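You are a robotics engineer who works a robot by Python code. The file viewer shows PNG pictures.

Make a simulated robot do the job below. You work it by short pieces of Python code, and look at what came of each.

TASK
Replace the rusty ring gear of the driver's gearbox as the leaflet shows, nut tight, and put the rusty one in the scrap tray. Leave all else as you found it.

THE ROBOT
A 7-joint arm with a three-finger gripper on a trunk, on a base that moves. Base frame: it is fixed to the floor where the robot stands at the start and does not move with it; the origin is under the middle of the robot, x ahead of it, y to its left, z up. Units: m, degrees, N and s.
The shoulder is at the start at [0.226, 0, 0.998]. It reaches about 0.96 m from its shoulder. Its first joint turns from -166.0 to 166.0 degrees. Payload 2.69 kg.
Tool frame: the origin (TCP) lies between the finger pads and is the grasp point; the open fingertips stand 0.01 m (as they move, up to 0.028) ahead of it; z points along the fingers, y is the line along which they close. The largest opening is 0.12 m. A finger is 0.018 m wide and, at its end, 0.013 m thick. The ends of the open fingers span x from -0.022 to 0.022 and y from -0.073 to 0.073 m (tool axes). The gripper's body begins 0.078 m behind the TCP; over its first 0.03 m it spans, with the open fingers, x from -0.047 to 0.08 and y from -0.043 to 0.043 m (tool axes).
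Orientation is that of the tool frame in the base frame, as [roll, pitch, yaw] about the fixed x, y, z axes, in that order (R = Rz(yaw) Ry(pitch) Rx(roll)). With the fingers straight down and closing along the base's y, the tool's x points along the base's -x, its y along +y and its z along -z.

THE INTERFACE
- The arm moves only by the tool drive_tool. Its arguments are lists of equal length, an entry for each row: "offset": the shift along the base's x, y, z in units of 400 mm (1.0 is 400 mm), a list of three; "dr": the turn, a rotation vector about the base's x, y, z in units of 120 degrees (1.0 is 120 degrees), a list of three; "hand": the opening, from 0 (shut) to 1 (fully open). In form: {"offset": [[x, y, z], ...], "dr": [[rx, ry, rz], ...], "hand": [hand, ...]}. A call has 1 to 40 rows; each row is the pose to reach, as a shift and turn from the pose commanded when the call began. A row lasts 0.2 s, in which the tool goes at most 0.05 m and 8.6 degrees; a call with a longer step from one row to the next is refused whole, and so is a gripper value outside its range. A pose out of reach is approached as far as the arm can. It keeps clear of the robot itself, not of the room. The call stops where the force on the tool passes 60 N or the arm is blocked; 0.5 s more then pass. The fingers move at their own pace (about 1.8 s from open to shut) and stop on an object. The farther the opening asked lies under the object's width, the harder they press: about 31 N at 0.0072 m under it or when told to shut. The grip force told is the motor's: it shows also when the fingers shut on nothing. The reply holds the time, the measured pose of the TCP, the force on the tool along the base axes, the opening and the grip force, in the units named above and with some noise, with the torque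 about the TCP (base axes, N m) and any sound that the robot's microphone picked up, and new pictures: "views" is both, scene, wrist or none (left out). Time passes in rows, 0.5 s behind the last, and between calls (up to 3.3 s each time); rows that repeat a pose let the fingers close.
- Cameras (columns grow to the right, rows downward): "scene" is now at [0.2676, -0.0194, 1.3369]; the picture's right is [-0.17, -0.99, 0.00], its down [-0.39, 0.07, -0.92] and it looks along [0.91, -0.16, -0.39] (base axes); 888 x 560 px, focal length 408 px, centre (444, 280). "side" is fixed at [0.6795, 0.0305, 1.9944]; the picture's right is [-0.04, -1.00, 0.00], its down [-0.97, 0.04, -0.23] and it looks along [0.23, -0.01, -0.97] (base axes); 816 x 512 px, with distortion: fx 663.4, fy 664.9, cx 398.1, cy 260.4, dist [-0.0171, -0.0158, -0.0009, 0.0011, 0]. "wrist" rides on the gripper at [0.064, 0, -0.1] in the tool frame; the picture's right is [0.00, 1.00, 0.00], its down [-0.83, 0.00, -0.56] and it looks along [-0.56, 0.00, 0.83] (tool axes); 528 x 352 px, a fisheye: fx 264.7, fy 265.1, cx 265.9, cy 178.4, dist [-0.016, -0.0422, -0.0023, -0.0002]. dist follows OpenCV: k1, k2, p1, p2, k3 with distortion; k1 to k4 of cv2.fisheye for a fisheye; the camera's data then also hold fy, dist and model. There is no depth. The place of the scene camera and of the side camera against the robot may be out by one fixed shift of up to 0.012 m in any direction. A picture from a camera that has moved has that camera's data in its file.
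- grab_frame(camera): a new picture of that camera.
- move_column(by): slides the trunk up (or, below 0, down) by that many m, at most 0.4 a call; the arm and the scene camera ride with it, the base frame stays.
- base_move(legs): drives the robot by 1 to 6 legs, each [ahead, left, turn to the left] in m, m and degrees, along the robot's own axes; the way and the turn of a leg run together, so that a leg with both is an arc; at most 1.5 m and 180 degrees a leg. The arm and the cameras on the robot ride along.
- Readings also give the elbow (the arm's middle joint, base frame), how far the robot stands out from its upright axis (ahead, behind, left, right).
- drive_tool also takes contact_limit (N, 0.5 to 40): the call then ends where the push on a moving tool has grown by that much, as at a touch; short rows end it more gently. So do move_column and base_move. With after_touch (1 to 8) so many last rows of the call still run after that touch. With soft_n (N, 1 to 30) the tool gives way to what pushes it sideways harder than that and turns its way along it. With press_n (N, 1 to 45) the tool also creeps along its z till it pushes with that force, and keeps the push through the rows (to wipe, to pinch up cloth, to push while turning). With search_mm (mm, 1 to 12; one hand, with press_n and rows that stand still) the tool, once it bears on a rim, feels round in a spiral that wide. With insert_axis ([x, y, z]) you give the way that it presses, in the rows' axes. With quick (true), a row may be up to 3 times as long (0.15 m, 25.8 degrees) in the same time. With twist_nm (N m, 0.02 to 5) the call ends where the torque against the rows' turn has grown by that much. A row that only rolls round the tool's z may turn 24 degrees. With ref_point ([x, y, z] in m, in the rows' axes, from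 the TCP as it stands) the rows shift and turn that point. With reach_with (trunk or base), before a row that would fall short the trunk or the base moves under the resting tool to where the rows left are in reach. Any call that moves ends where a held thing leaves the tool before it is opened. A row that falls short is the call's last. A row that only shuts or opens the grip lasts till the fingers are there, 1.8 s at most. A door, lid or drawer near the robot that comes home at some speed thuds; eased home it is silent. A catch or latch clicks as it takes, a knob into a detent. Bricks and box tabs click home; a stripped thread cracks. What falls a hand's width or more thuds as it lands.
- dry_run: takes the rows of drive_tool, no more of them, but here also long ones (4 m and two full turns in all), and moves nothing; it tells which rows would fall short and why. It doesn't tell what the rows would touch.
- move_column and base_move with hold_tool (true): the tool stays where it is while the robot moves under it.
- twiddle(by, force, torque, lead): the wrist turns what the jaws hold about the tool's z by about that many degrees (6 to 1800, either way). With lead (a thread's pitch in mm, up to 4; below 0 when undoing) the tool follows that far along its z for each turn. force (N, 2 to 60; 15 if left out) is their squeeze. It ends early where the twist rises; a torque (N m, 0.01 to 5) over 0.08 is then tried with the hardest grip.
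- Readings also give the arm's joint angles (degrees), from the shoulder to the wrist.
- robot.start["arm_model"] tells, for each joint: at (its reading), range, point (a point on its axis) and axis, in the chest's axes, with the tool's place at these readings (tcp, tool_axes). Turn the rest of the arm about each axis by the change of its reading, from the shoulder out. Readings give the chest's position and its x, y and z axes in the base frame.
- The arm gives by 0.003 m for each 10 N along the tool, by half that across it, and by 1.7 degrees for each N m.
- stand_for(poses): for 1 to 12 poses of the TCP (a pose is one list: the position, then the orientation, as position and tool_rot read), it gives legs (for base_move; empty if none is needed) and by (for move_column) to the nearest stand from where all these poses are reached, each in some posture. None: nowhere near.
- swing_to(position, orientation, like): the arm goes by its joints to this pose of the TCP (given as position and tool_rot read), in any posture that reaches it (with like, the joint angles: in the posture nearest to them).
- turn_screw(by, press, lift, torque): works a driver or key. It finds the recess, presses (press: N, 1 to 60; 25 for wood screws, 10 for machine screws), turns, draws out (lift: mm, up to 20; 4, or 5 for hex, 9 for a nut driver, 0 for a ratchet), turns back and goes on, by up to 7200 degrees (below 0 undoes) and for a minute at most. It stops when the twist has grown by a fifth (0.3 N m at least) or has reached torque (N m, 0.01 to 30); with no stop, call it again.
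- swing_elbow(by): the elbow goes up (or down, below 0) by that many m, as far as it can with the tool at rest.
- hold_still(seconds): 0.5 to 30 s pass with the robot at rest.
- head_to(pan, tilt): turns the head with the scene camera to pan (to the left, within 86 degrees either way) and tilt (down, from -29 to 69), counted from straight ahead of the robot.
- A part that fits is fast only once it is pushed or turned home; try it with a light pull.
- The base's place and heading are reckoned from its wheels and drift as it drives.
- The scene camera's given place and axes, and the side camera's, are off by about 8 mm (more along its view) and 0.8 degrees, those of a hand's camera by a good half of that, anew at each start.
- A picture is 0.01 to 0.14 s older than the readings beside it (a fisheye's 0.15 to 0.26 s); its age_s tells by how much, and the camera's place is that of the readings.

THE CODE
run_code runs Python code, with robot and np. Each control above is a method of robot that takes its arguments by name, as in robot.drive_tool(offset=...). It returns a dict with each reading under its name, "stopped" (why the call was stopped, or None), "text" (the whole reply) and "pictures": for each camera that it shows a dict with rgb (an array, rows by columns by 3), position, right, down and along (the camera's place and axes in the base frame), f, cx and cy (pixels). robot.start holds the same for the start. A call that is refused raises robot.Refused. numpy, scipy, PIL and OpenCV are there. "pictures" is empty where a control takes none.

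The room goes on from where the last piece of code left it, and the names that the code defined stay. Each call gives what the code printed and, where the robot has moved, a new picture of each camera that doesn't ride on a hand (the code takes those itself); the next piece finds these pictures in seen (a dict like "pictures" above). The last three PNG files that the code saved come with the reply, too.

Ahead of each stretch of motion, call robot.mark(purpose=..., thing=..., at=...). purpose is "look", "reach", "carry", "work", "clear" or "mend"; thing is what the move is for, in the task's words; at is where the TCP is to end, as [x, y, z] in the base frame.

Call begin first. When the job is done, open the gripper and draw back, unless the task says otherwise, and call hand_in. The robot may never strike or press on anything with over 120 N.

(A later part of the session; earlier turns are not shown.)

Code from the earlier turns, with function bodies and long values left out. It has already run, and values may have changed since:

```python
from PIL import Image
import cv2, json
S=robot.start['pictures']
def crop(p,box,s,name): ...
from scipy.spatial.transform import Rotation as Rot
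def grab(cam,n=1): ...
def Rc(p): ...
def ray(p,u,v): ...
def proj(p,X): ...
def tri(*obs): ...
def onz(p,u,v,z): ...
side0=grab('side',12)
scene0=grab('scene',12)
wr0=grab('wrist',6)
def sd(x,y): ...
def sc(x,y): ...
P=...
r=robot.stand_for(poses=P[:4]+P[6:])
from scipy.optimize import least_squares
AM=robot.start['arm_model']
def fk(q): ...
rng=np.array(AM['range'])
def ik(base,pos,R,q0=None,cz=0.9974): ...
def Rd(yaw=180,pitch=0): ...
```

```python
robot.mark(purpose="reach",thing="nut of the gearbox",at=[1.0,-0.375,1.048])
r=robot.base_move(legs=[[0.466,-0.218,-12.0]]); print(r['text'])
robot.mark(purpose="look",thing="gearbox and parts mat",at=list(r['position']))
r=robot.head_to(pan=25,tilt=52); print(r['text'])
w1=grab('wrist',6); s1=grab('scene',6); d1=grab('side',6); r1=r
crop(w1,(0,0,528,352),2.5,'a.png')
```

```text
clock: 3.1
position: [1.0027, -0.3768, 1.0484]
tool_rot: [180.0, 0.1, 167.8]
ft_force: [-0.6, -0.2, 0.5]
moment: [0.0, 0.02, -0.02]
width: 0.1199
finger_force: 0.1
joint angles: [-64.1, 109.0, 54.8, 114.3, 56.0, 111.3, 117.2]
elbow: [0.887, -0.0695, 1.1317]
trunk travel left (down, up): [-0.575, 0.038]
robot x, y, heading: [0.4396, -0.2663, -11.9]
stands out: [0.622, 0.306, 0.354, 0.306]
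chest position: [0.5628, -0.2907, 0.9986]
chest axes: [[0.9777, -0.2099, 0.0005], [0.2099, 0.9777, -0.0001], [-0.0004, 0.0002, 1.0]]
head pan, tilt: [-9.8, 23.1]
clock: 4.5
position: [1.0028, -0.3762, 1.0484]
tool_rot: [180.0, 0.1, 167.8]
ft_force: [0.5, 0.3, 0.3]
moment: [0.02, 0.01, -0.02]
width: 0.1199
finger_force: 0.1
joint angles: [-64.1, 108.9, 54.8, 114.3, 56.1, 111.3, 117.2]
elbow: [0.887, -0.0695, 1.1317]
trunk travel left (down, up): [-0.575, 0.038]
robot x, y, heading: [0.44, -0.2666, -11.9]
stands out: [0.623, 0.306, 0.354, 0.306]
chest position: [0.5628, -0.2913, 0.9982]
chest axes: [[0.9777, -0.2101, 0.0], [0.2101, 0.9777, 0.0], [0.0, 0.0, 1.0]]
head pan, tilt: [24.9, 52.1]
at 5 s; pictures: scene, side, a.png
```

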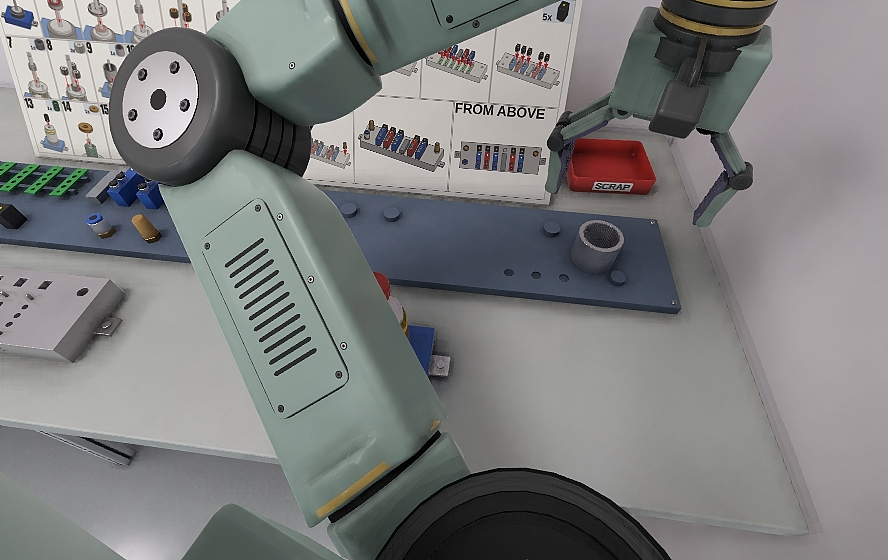

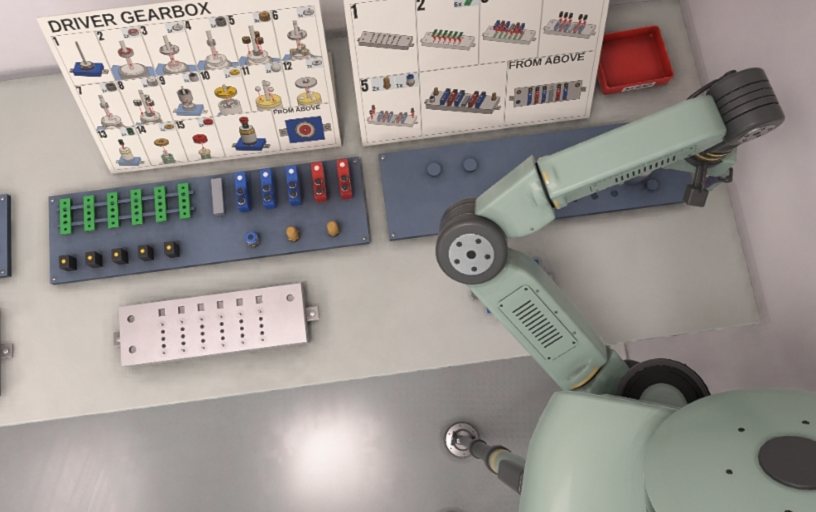

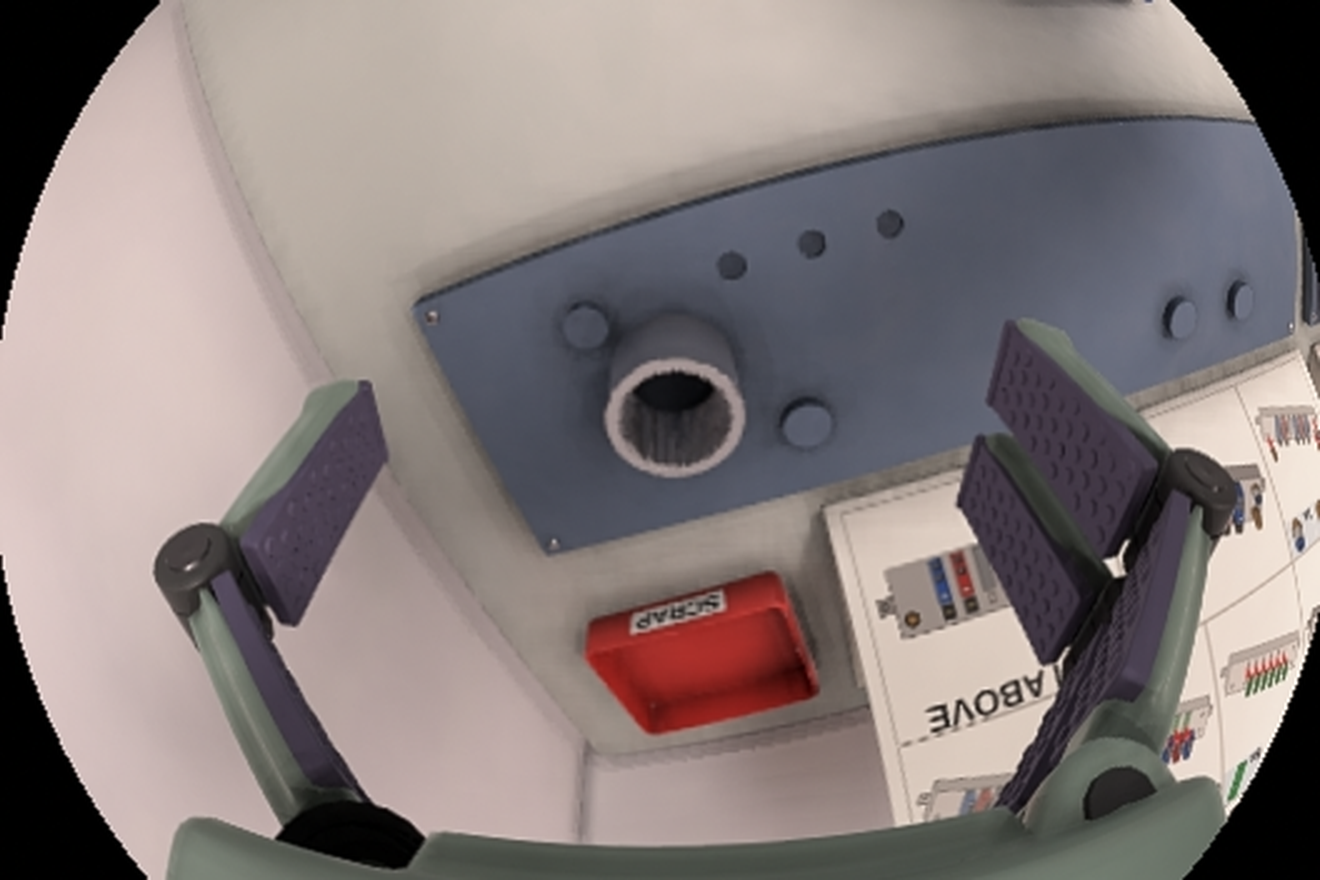

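```python
g=robot.grab_frame(camera='wrist'); print(g.keys(), g['text'])
def grab(cam,n=6):
    ps=[robot.grab_frame(camera=cam)['pictures'][cam] for i in range(n)]
    p=dict(ps[-1]); p['rgb']=np.mean([q['rgb'].astype(float) for q in ps],0).round().astype(np.uint8)
    for k in ('position','right','down','along'): p[k]=np.mean([q[k] for q in ps],0)
    p['sd']=np.std([q['position'] for q in ps],0)
    return p
w1=grab('wrist',10); s1=grab('scene',10)
for p in (w1,s1): print({k:v for k,v in p.items() if k!='rgb'})
from PIL import ImageDraw
def gridcrop(p,box,s,name=None,step=10,pts=None,curves=None,gain=1.0):
    a=p['rgb'] if isinstance(p,dict) else p
    if gain!=1.0: a=(255*(a/255.)**(1/gain)).astype(np.uint8)
    im=Image.fromarray(a).crop(box); im=im.resize((int(im.width*s),int(im.height*s)),Image.BICUBIC)
    d=ImageDraw.Draw(im)
    T=lambda u,v:((u+.5-box[0])*s,(v+.5-box[1])*s)
    if step:
        for u in range(-(-box[0]//step)*step,box[2],step):
            x=T(u,0)[0]; d.line([(x,0),(x,6)],fill=(0,255,255)); d.text((x+2,6),str(u),fill=(0,255,255))
        for v in range(-(-box[1]//step)*step,box[3],step):
            y=T(0,v)[1]; d.line([(0,y),(6,y)],fill=(0,255,255)); d.text((8,y-5),str(v),fill=(0,255,255))
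    if pts is not None:
        for u,v in pts:
            x,y=T(u,v); d.line([(x-5,y),(x+5,y)],fill=(0,255,0)); d.line([(x,y-5),(x,y+5)],fill=(0,255,0))
    for c in curves or []:
        for u,v in c:
            x,y=T(u,v); d.ellipse([x-1,y-1,x+1,y+1],fill=(0,255,255))
    if name: im.save(name)
    return im
def RT(r): return Rot.from_euler('xyz',r['tool_rot'],degrees=True).as_matrix()
print('cam in tool',RT(r1).T@(w1['position']-np.array(r1['position'])), RT(r1).T@Rc(w1))
tips=np.array([[0.009,-0.06,0.01],[-0.009,-0.06,0.01],[0.022,0.06,0.01],[0.004,0.06,0.01],[-0.004,0.06,0.01],[-0.022,0.06,0.01]])
pp=proj(w1,np.array(r1['position'])+tips@RT(r1).T); print(pp)
gridcrop(w1,(80,135,180,260),8,'a.png',pts=pp,gain=1.3)
gridcrop(w1,(370,115,480,275),7,'b.png',pts=pp,gain=1.3)
gridcrop(w1,(155,75,375,235),6,'c.png',gain=1.2)
```

```text
dict_keys(['stopped', 'text', 'taken', 'pictures']) taken
{'position': array([ 0.9424, -0.363 ,  1.1471]), 'right': array([ 0.2066,  0.9784, -0.0012]), 'down': array([ 0.8136, -0.1711,  0.5557]), 'along': array([ 0.5435, -0.1157, -0.8314]), 'f': 264.7, 'cx': 265.9, 'cy': 178.4, 'fy': 265.1, 'dist': array([-0.016 , -0.0422, -0.0023, -0.0002]), 'model': 'fisheye', 'age_s': 0.205, 'sd': array([0., 0., 0.])}
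{'position': array([ 0.6793, -0.2785,  1.2846]), 'right': array([ 0.2215, -0.9752,  0.    ]), 'down': array([-0.7694, -0.1747, -0.6144]), 'along': array([ 0.5991,  0.1361, -0.789 ]), 'f': 408.1, 'cx': 444.0, 'cy': 280.0, 'age_s': 0.043, 'sd': array([0., 0., 0.])}
cam in tool [ 0.0617  0.0001 -0.0988] [[ 0.0048 -0.8324 -0.5542]
 [ 1.      0.0047  0.0018]
 [ 0.0012 -0.5542  0.8324]]
[[143.794  144.3813]
 [151.0972 175.0071]
 [392.1432 121.2704]
 [384.8902 154.3756]
 [381.5147 167.9629]
 [373.8803 195.8296]]
at 5 s; pictures: a.png, b.png, c.png
```

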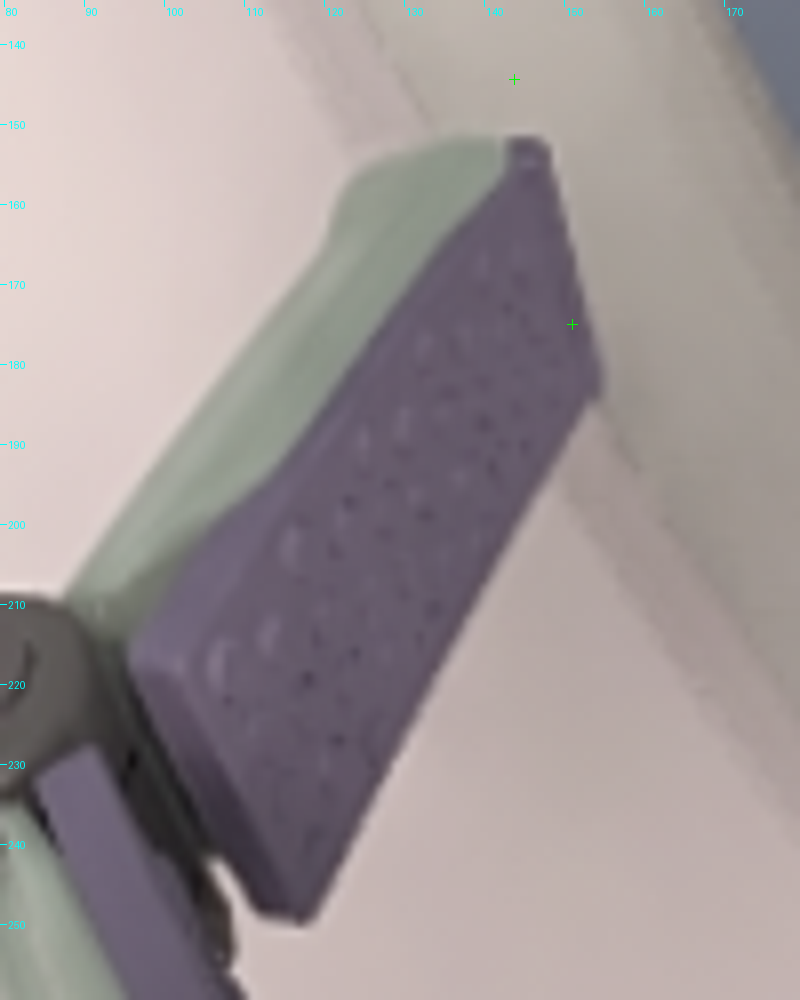

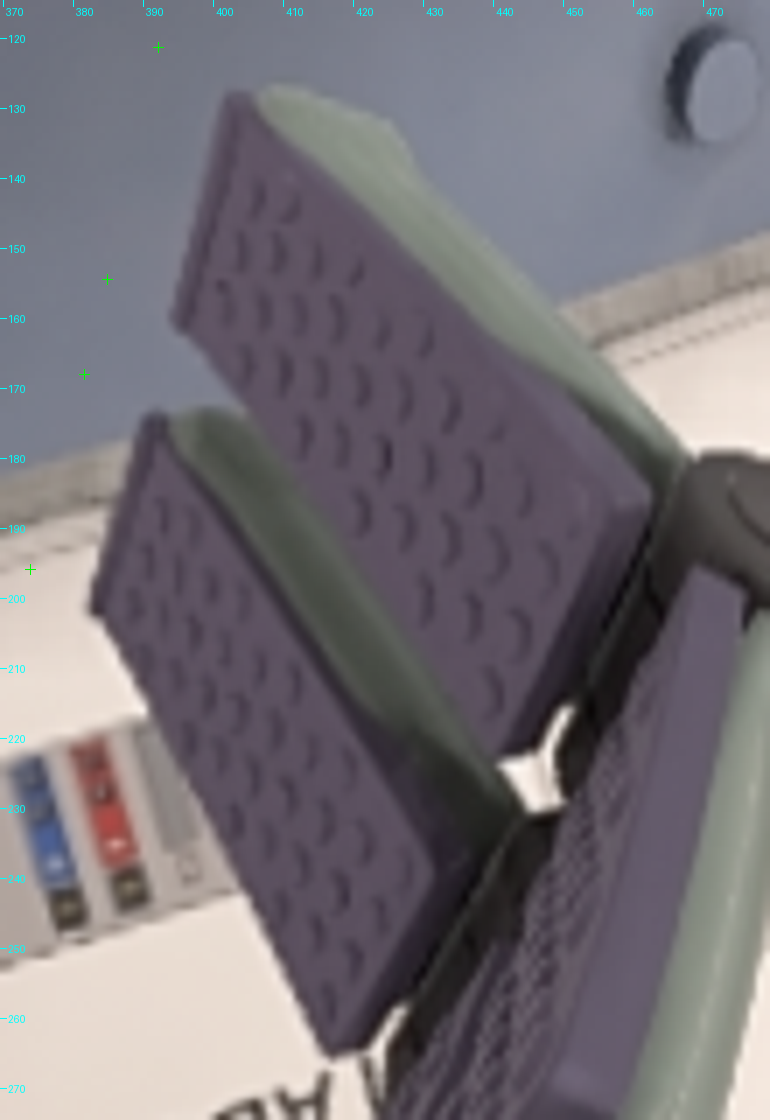

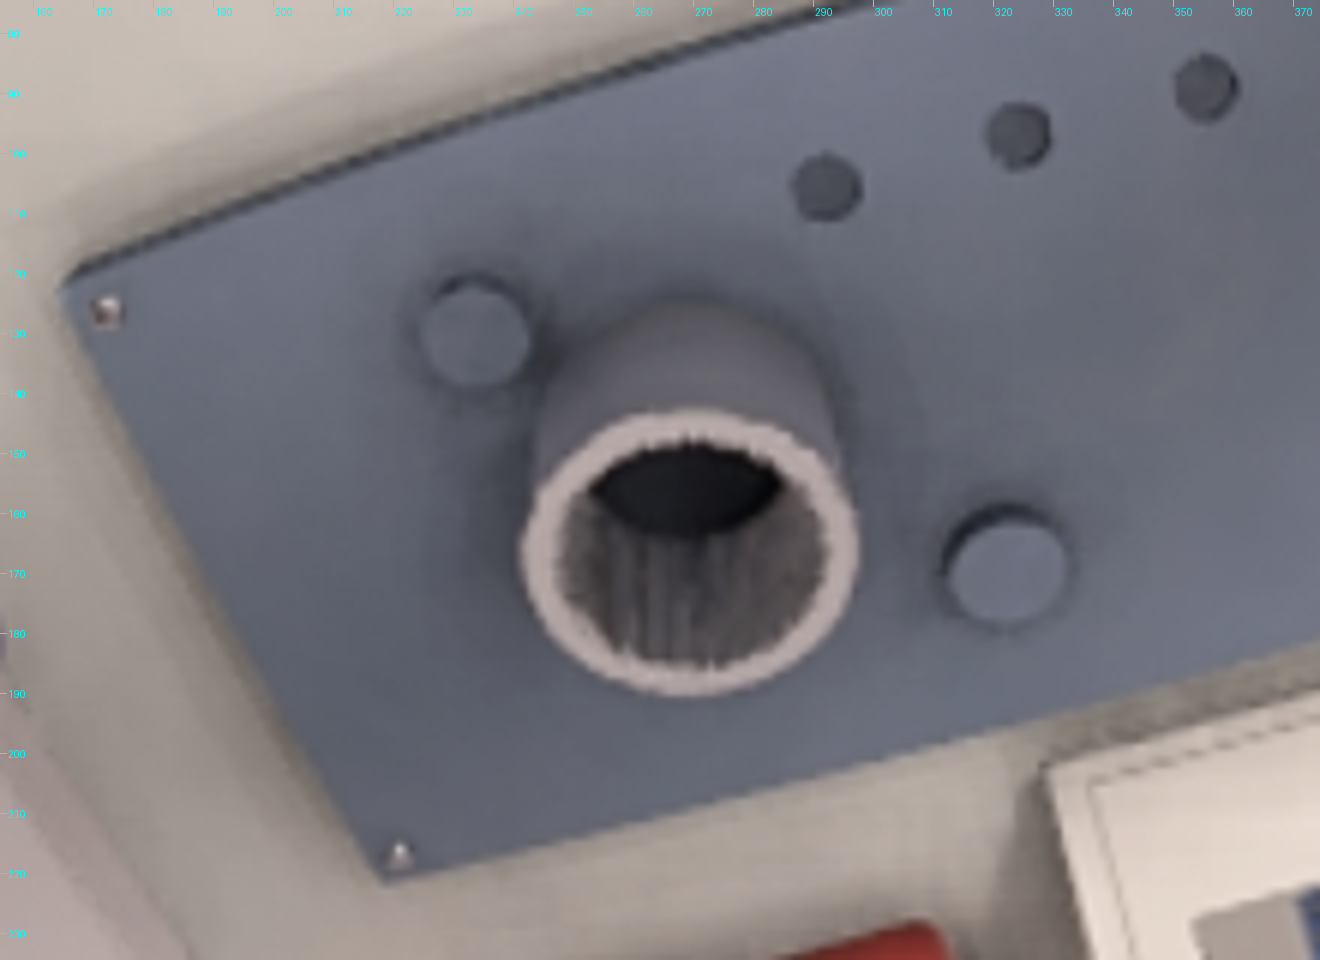

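```python
for p in (S['wrist'],wr0,w1,robot.grab_frame(camera='wrist')['pictures']['wrist'],S['scene'],scene0,s1,seen['scene']): print(p['position'],p['right'],p['along'])
print(robot.grab_frame(camera='wrist')['taken'])
gridcrop(s1,(490,130,700,320),6,'a.png',gain=1.2)
gridcrop(s1,(320,180,480,390),5,'b.png',gain=1.2)
gridcrop(w1,(440,90,528,160),12,'c.png',gain=1.2)
```

```text
[0.5104 0.0101 1.1483] [-0.0051  1.     -0.0009] [ 0.5562  0.0021 -0.831 ]
[0.5104 0.0101 1.1483] [-0.0051  1.     -0.0009] [ 0.5562  0.0021 -0.831 ]
[ 0.9424 -0.363   1.1471] [ 0.2066  0.9784 -0.0012] [ 0.5435 -0.1157 -0.8314]
[ 0.9424 -0.363   1.1471] [ 0.2066  0.9784 -0.0012] [ 0.5435 -0.1157 -0.8314]
[ 0.2676 -0.0194  1.3369] [-0.1706 -0.9853  0.    ] [ 0.9066 -0.157  -0.3918]
[ 0.2676 -0.0194  1.3369] [-0.1706 -0.9853  0.    ] [ 0.9066 -0.157  -0.3918]
[ 0.6793 -0.2785  1.2846] [ 0.2215 -0.9752  0.    ] [ 0.5991  0.1361 -0.789 ]
[ 0.6793 -0.2785  1.2846] [ 0.2215 -0.9752  0.    ] [ 0.5991  0.1361 -0.789 ]
at 5 s; pictures: a.png, b.png, c.png
```

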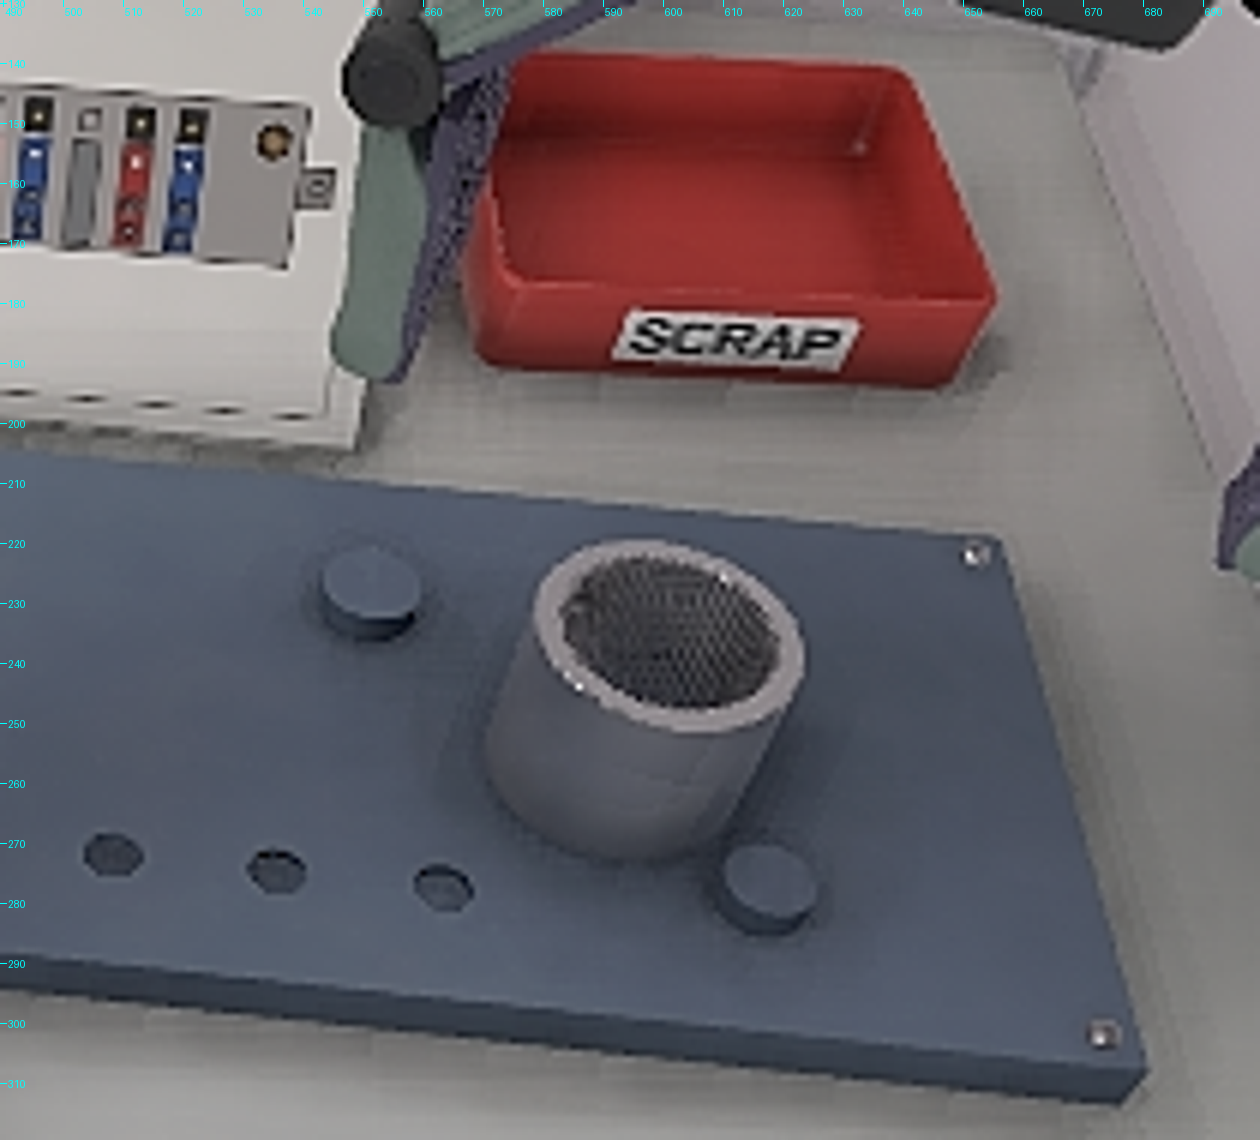

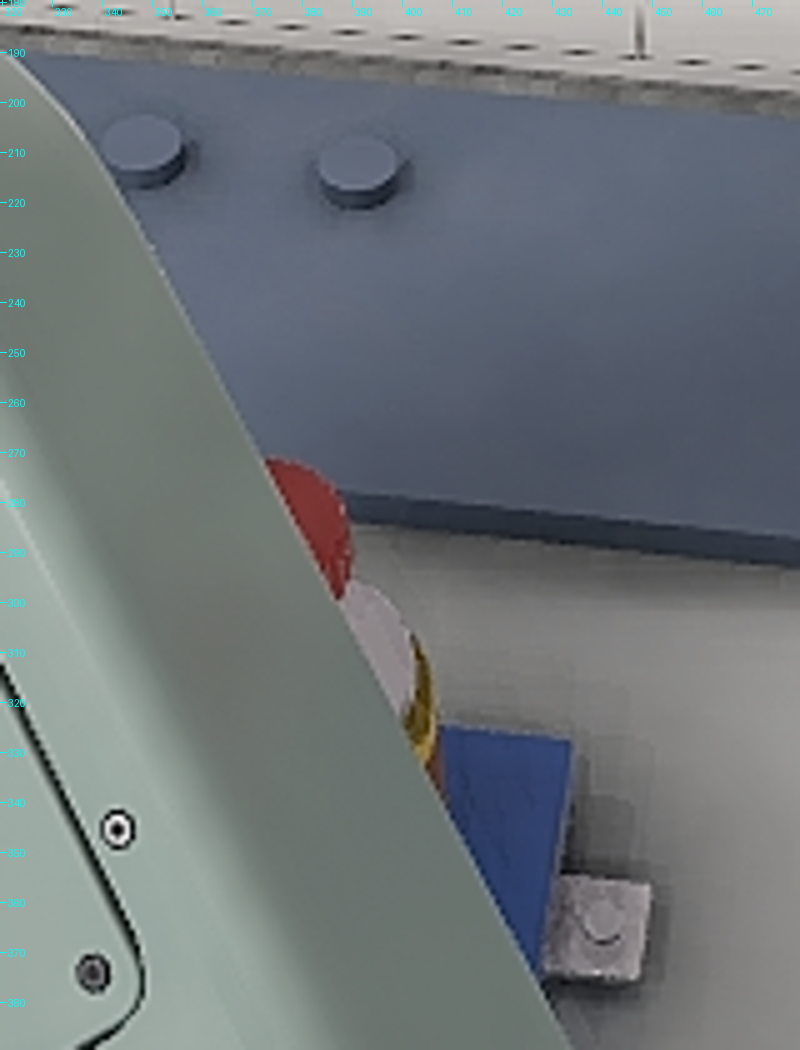

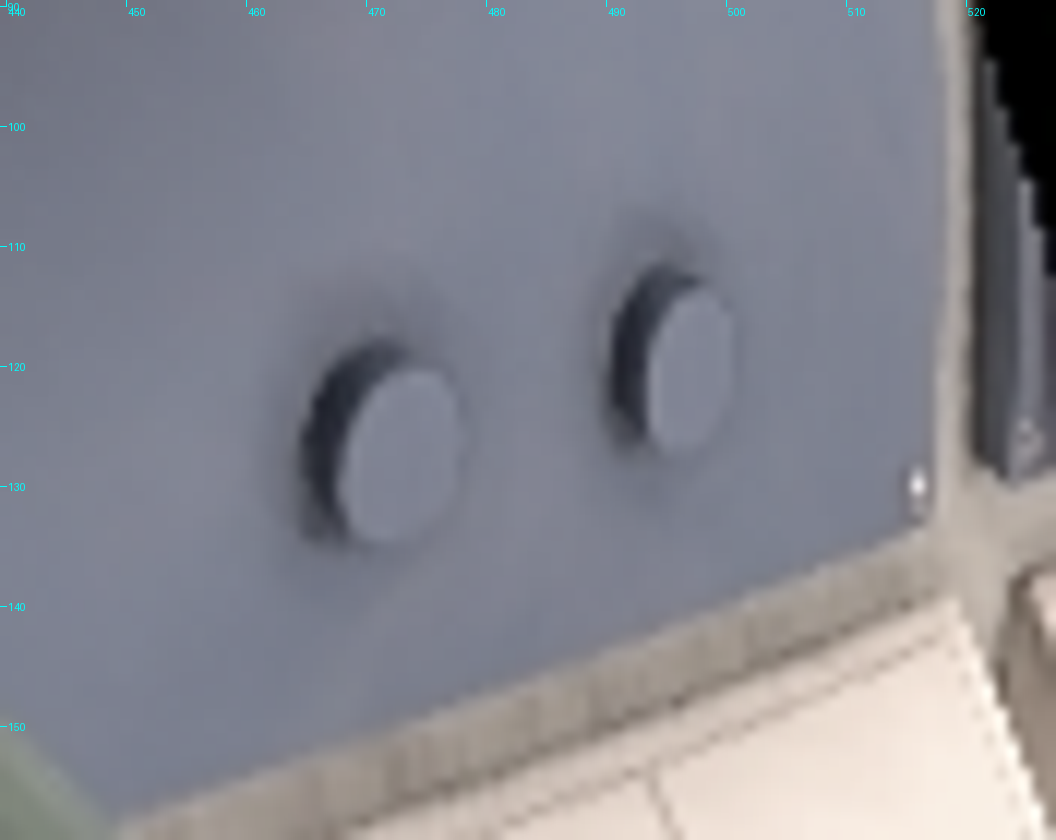

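```python
from scipy.spatial.transform import Slerp
def Ry(yaw,pitch=0,roll=180): return Rot.from_euler('xyz',[roll,pitch,yaw],degrees=True)
C={'p':np.array([1.0028,-0.3765,1.0484]),'R':Ry(167.85),'h':0.12}
LOG=[]
def short(r):
    keys=['stopped','clock','position','tool_rot','ft_force','moment','width','finger_force','joint angles','elbow']
    s='; '.join(f"{k}={r.get(k)}" for k in keys)
    extra=[l for l in r['text'].split('\n') if l.split(':')[0] not in keys+['trunk travel left (down, up)','robot x, y, heading','stands out','chest position','chest axes','head pan, tilt']]
    print(s, '| chest z',r.get('chest position',[0,0,0])[2], '|', ' / '.join(extra))
def chaikin(P,rad):
    out=[P[0]]
    for i in range(1,len(P)-1):
        a,b,c=P[i-1],P[i],P[i+1]; la=np.linalg.norm(b-a); lc=np.linalg.norm(c-b)
        rr=rad[i-1] if hasattr(rad,'__len__') else rad
        ra=min(rr,la*(1 if i==1 else .5)); rc=min(rr,lc*(1 if i==len(P)-2 else .5))
        s=b+(a-b)/la*ra; e=b+(c-b)/lc*rc
        for t in np.linspace(0,1,12): out.append((1-t)**2*s+2*t*(1-t)*b+t*t*e)
    out.append(P[-1]); return np.array(out)
def plan(way,yaw=None,R=None,hand=None,v=0.04,acc=0.012,rad=0.03,v0=None,v1=None,rspan=(0,1),hspan=(0,0.6),slow0=None,slow1=None):
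    """rows along way (list of points); v, acc in m per row; slow0/slow1=(length, speed) at start/end"""
    P=chaikin([C['p']]+[np.array(w,float) for w in way],rad)
    s=np.r_[0,np.cumsum(np.linalg.norm(np.diff(P,axis=0),axis=1))]; L=s[-1]
    g=np.linspace(0,L,2000); vv=np.minimum(v,np.minimum(np.sqrt(2*acc*g+1e-6),np.sqrt(2*acc*(L-g)+1e-6)))
    if slow0: vv=np.minimum(vv,np.sqrt(slow0[1]**2+2*acc*np.maximum(g-slow0[0],0)))
    if slow1: vv=np.minimum(vv,np.sqrt(slow1[1]**2+2*acc*np.maximum(L-g-slow1[0],0)))
    t=np.r_[0,np.cumsum(np.diff(g)/(0.5*(vv[1:]+vv[:-1])))]
    if yaw is not None:
        y0=C['R'].as_euler('xyz',degrees=True)[2]; R=Ry(yaw)
    R=C['R'] if R is None else R
    rv=(R*C['R'].inv()).as_rotvec(degrees=True)
    n=max(int(np.ceil(t[-1])),1,int(np.ceil(np.linalg.norm(rv)*1.25/8.4/(rspan[1]-rspan[0]))))
    u=np.arange(1,n+1)/n; si=np.interp(u*t[-1],t,g)
    pos=np.stack([np.interp(si,s,P[:,k]) for k in range(3)],1)
    w=np.clip((u-rspan[0])/(rspan[1]-rspan[0]),0,1); w=0.6*w+0.4*w*w*(3-2*w)
    h=C['h'] if hand is None else hand
    hw=np.clip((u-hspan[0])/(hspan[1]-hspan[0]),0,1)
    return pos,w[:,None]*rv,C['h']+(h-C['h'])*hw
def rowsargs(pos,rv,h):
    return dict(offset=((np.array(pos)-C['p'])/0.4).tolist(),dr=(np.array(rv)/120).tolist(),hand=np.clip(np.array(h)/0.12,0,1).tolist())
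def run(pos,rv,h,**kw):
    r=robot.drive_tool(**rowsargs(pos,rv,h),**kw)
    if r['stopped'] or kw.get('press_n') or kw.get('soft_n'):
        C['p']=np.array(r['position']); C['R']=Rot.from_euler('xyz',r['tool_rot'],degrees=True); print('resynced')
    else:
        C['p']=np.array(pos[-1]); C['R']=Rot.from_rotvec(rv[-1],degrees=True)*C['R']
    C['h']=float(h[-1]); C['r']=r
    LOG.append((dict(C),r)); short(r); print('   cmd',C['p'],C['R'].as_euler('xyz',degrees=True).round(2),'err mm',((np.array(r['position'])-C['p'])*1000).round(1))
    return r
def go(way,kw={},**k): return run(*plan(way,**k),**kw)
SN={}
def snap(name,n=5):
    SN[name]={'w':grab('wrist',n),'s':grab('scene',n),'r':C['r'],'p':C['p'].copy(),'R':C['R'],'h':C['h']}
    return SN[name]
SN['n1']={'w':w1,'s':s1,'r':r1,'p':C['p'].copy(),'R':C['R'],'h':0.12}
print('h1',tri((w1,355.5,89),(s1,508.4,272)),'h3',tri((w1,292.3,105.7),(s1,563.5,277.5)),'B',tri((w1,473,127.3),(s1,391.4,213)))
pl=plan([[0.893,-0.176,1.052]],yaw=186,hand=0.056)
print(robot.dry_run(**rowsargs(*pl))['text'])
robot.mark(purpose="reach",thing="nut",at=[0.893,-0.176,1.052])
r=run(*pl)
a=snap('n2'); crop(a['w'],(0,0,528,352),2.5,'a.png')
```

```text
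h1 (array([ 1.0255, -0.2839,  0.873 ]), [0.0028, 0.0028]) h3 (array([ 1.0363, -0.3556,  0.8667]), [0.0022, 0.0022]) B (array([ 1.0852, -0.1087,  0.8878]), [0.0031, 0.0031])
every row is in reach
stopped=None; clock=6.7; position=[0.8923, -0.1751, 1.0511]; tool_rot=[-179.8, 0.0, -174.0]; ft_force=[0.2, -0.6, -0.1]; moment=[-0.02, 0.0, -0.02]; width=0.0561; finger_force=0.0; joint angles=[-112.7, 109.2, 46.4, 125.1, 46.6, 110.0, 133.8]; elbow=[0.6234, 0.0172, 1.1423] | chest z 0.9986 | joints allow a turn about the tool's z of: [40.0, 0.0]
   cmd [ 0.893 -0.176  1.052] [ 180.    0. -174.] err mm [-0.7  0.9 -0.9]
at 7 s; pictures: scene, side, a.png
```

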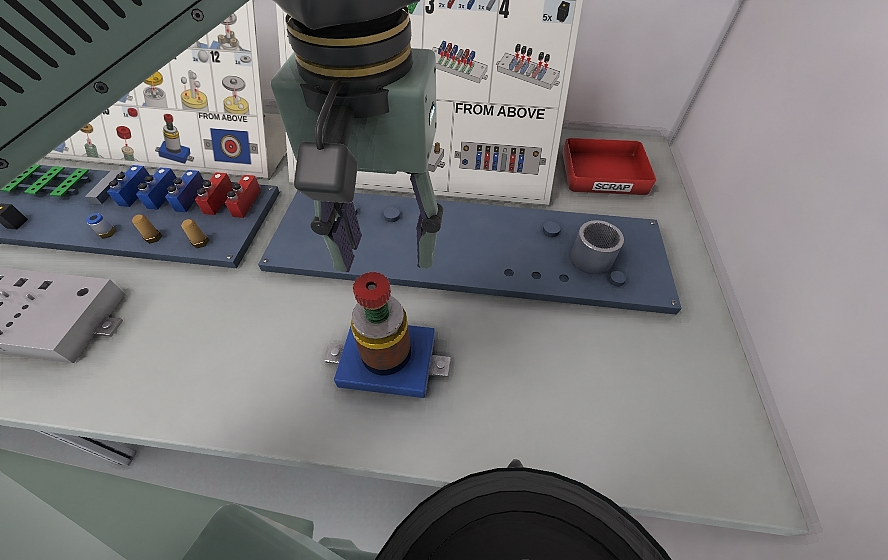

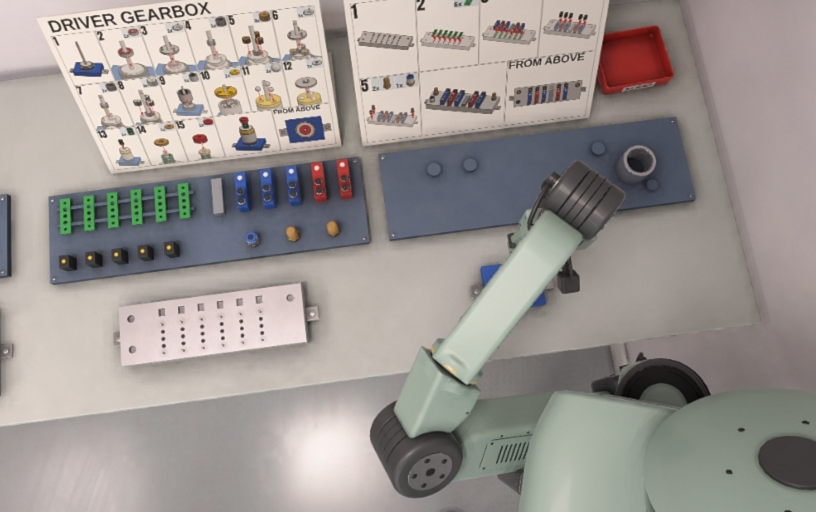

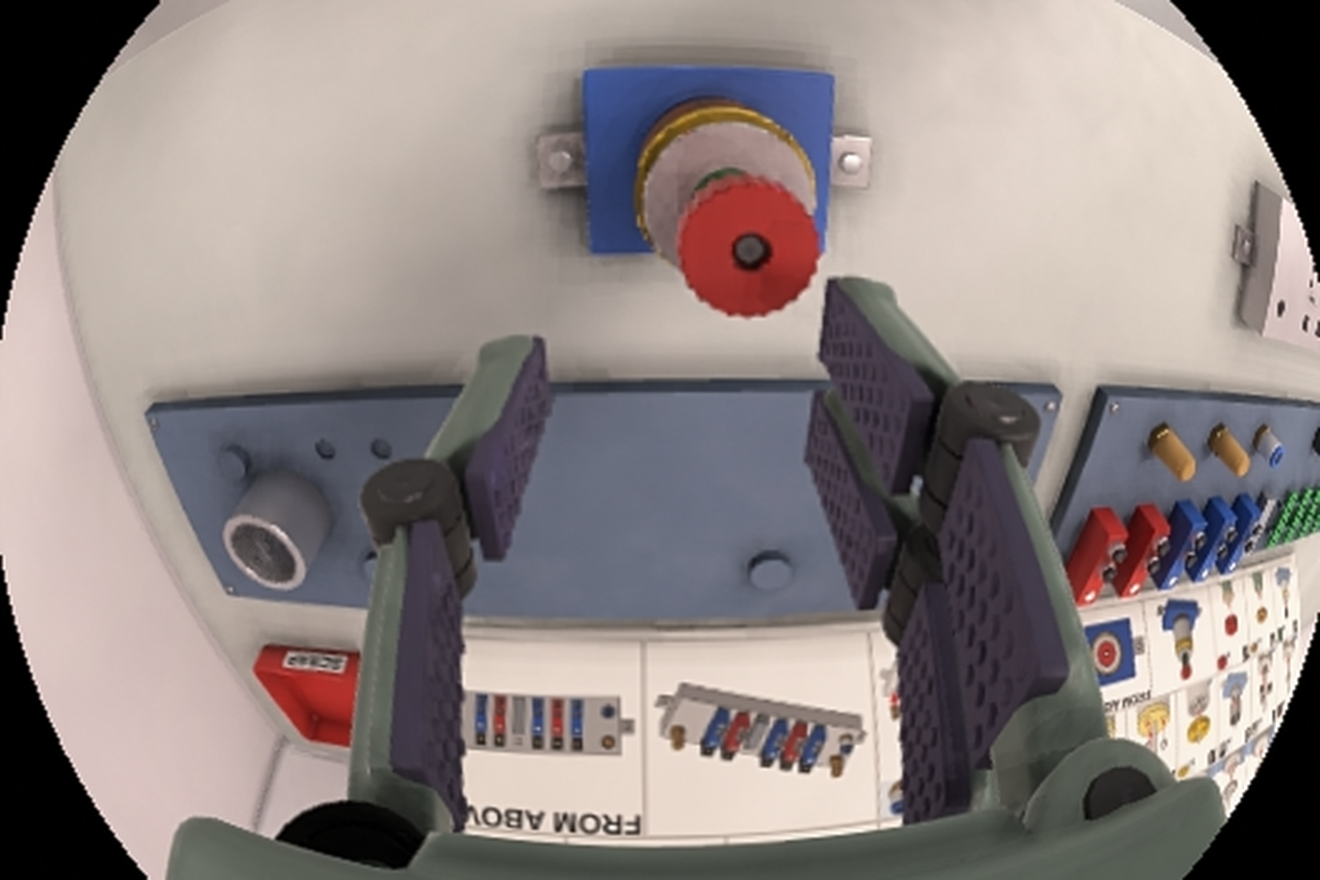

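```python
w2=SN['n2']['w']; s2=SN['n2']['s']
print({k:v for k,v in w2.items() if k!='rgb'}); print({k:v for k,v in s2.items() if k!='rgb'})
print('cam in tool',C['R'].inv().apply(w2['position']-C['p']), C['R'].as_matrix().T@Rc(w2))
gridcrop(w2,(190,15,370,195),7,'a.png',gain=1.1)
gridcrop(w2,(50,150,180,280),9,'b.png',gain=1.3)
gridcrop(s2,(305,235,465,405),7,'c.png',gain=1.2)
```

```text
{'position': array([ 0.8291, -0.1818,  1.1506]), 'right': array([-0.1054,  0.9945, -0.002 ]), 'down': array([0.8259, 0.0886, 0.5568]), 'along': array([ 0.5539,  0.0571, -0.8307]), 'f': 264.7, 'cx': 265.9, 'cy': 178.4, 'fy': 265.1, 'dist': array([-0.016 , -0.0422, -0.0023, -0.0002]), 'model': 'fisheye', 'age_s': 0.202, 'sd': array([0., 0., 0.])}
{'position': array([ 0.6792, -0.2783,  1.285 ]), 'right': array([ 0.2216, -0.9751,  0.0002]), 'down': array([-0.7695, -0.175 , -0.6143]), 'along': array([ 0.599 ,  0.136 , -0.7891]), 'f': 408.1, 'cx': 444.0, 'cy': 280.0, 'age_s': 0.04, 'sd': array([0., 0., 0.])}
cam in tool [ 0.0642  0.0009 -0.0986] [[ 0.0009 -0.8306 -0.5568]
 [ 1.0001  0.0018 -0.0011]
 [ 0.002  -0.5568  0.8307]]
at 7 s; pictures: a.png, b.png, c.png
```

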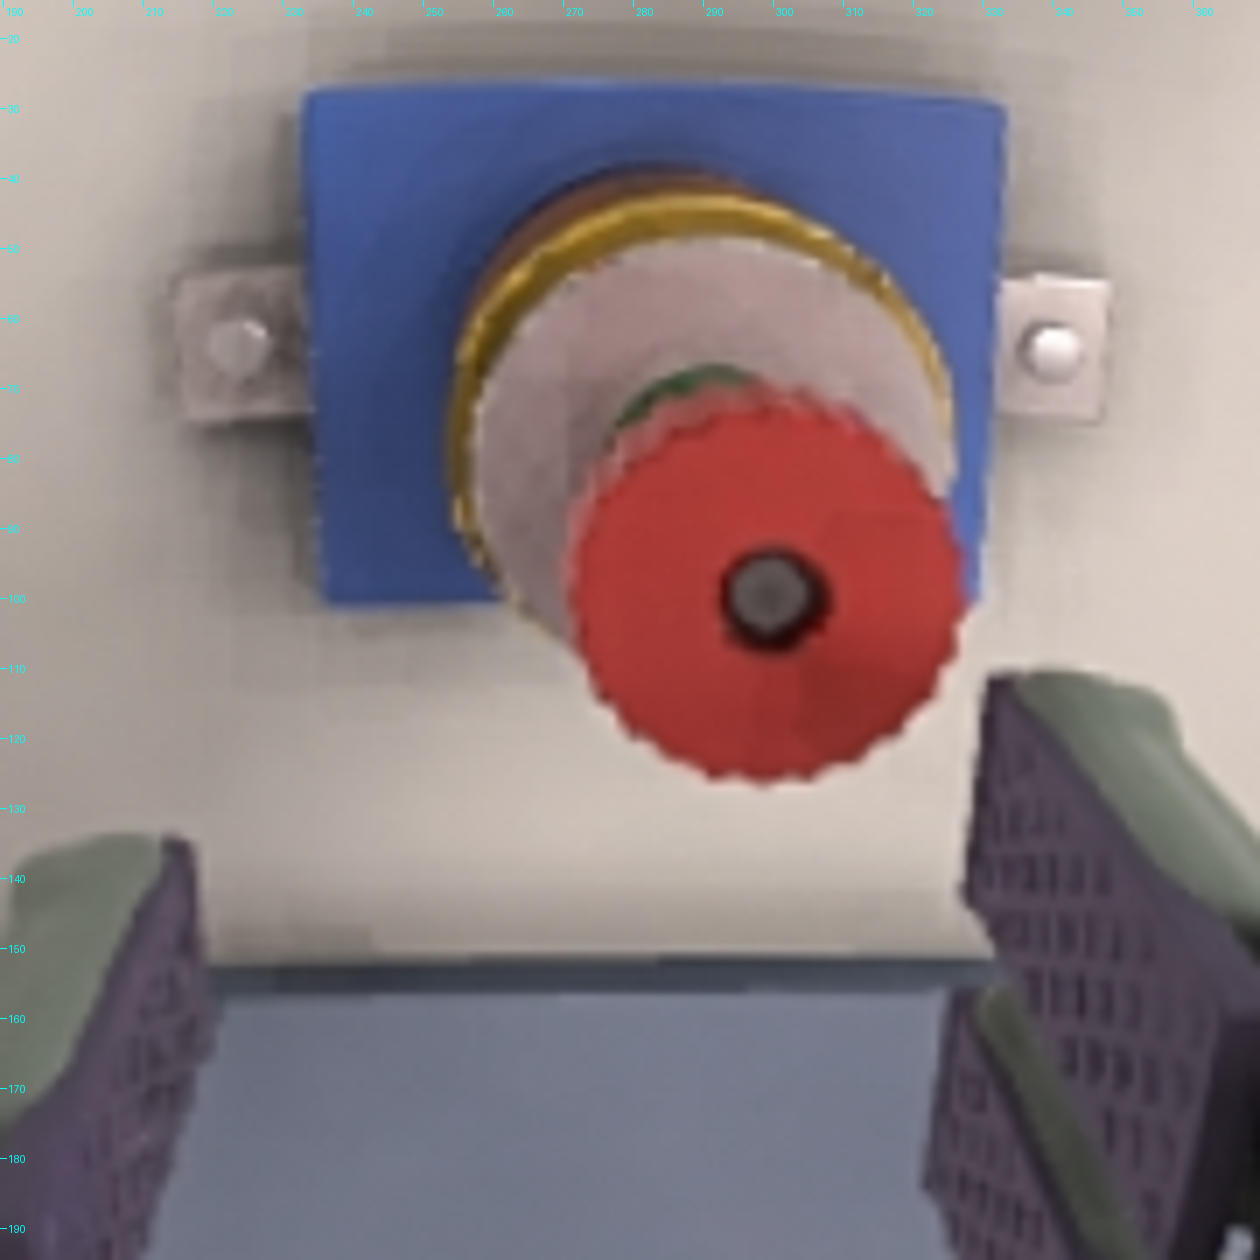

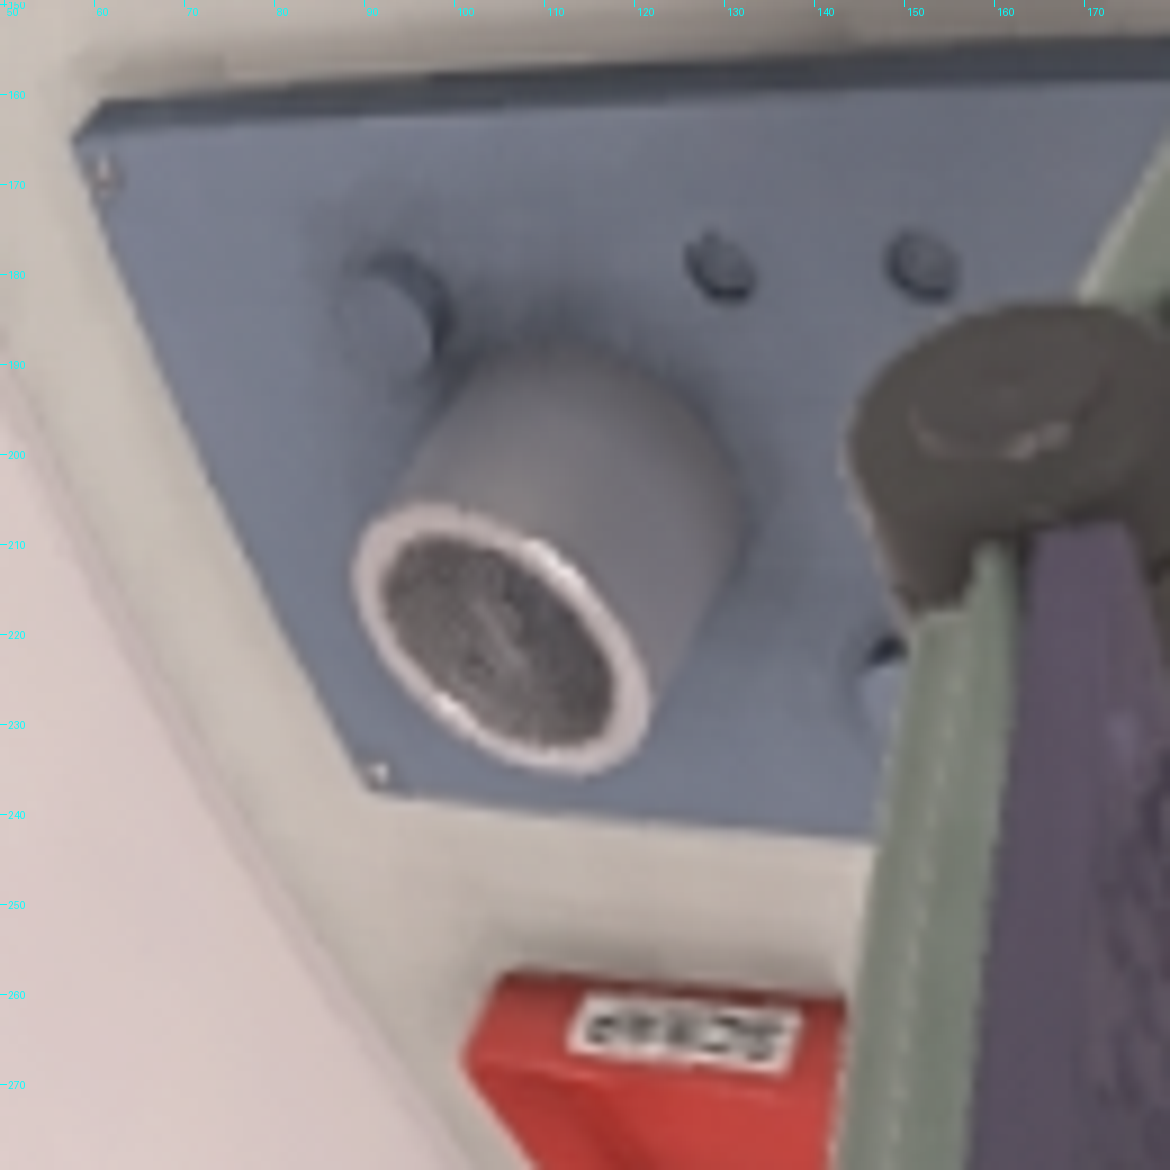

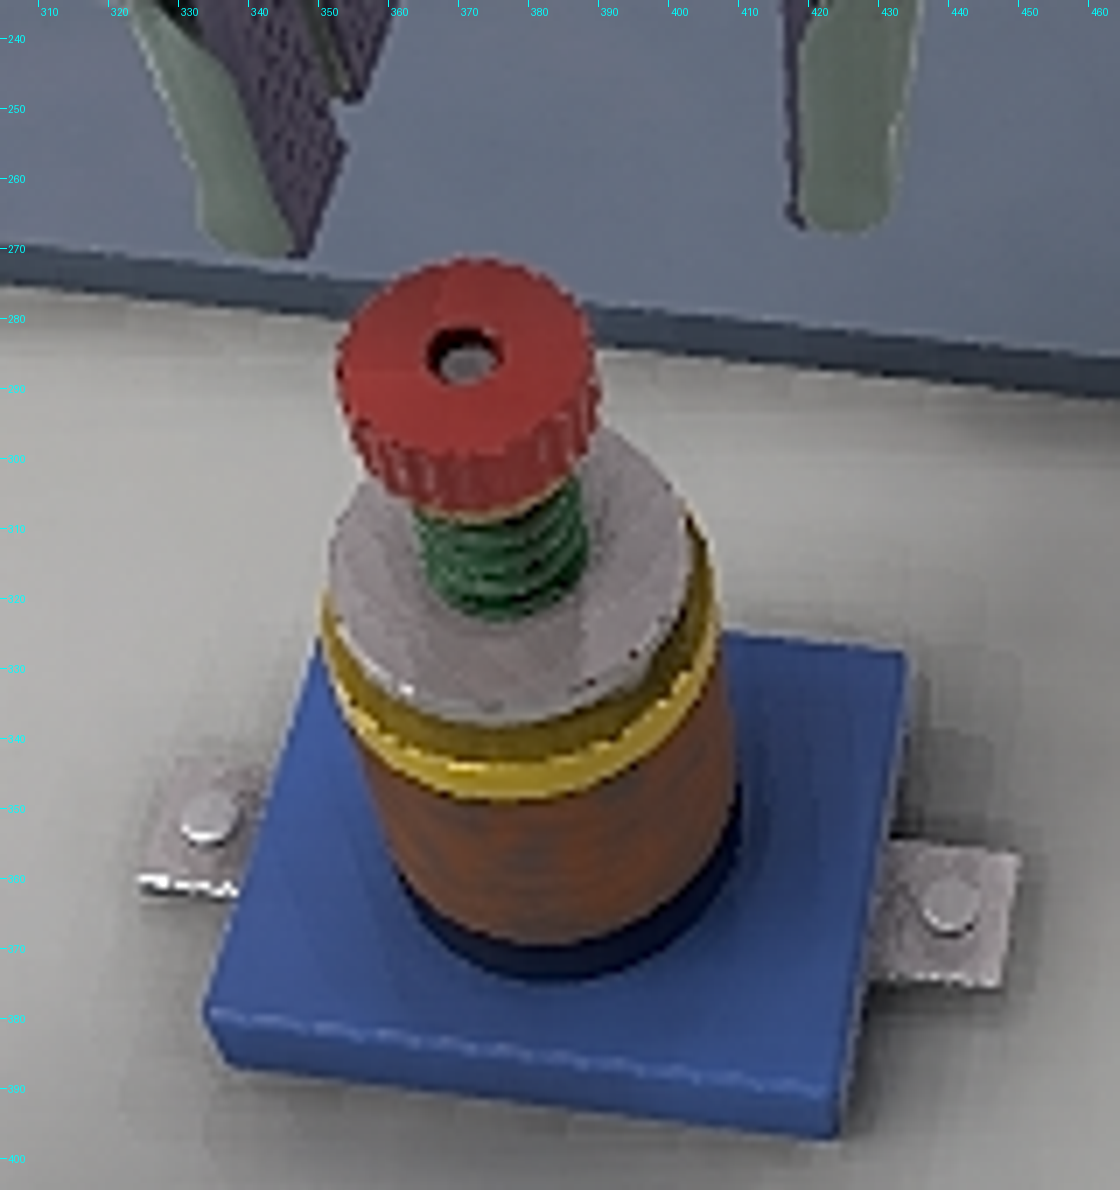

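```python
gridcrop(w2,(285,140,465,260),7,'a.png',gain=1.2)
gridcrop(s2,(220,170,410,285),7,'b.png',gain=1.2)
gridcrop(s2,(90,70,290,200),7,'c.png',gain=1.0)
```

```text
at 7 s; pictures: a.png, b.png, c.png
```

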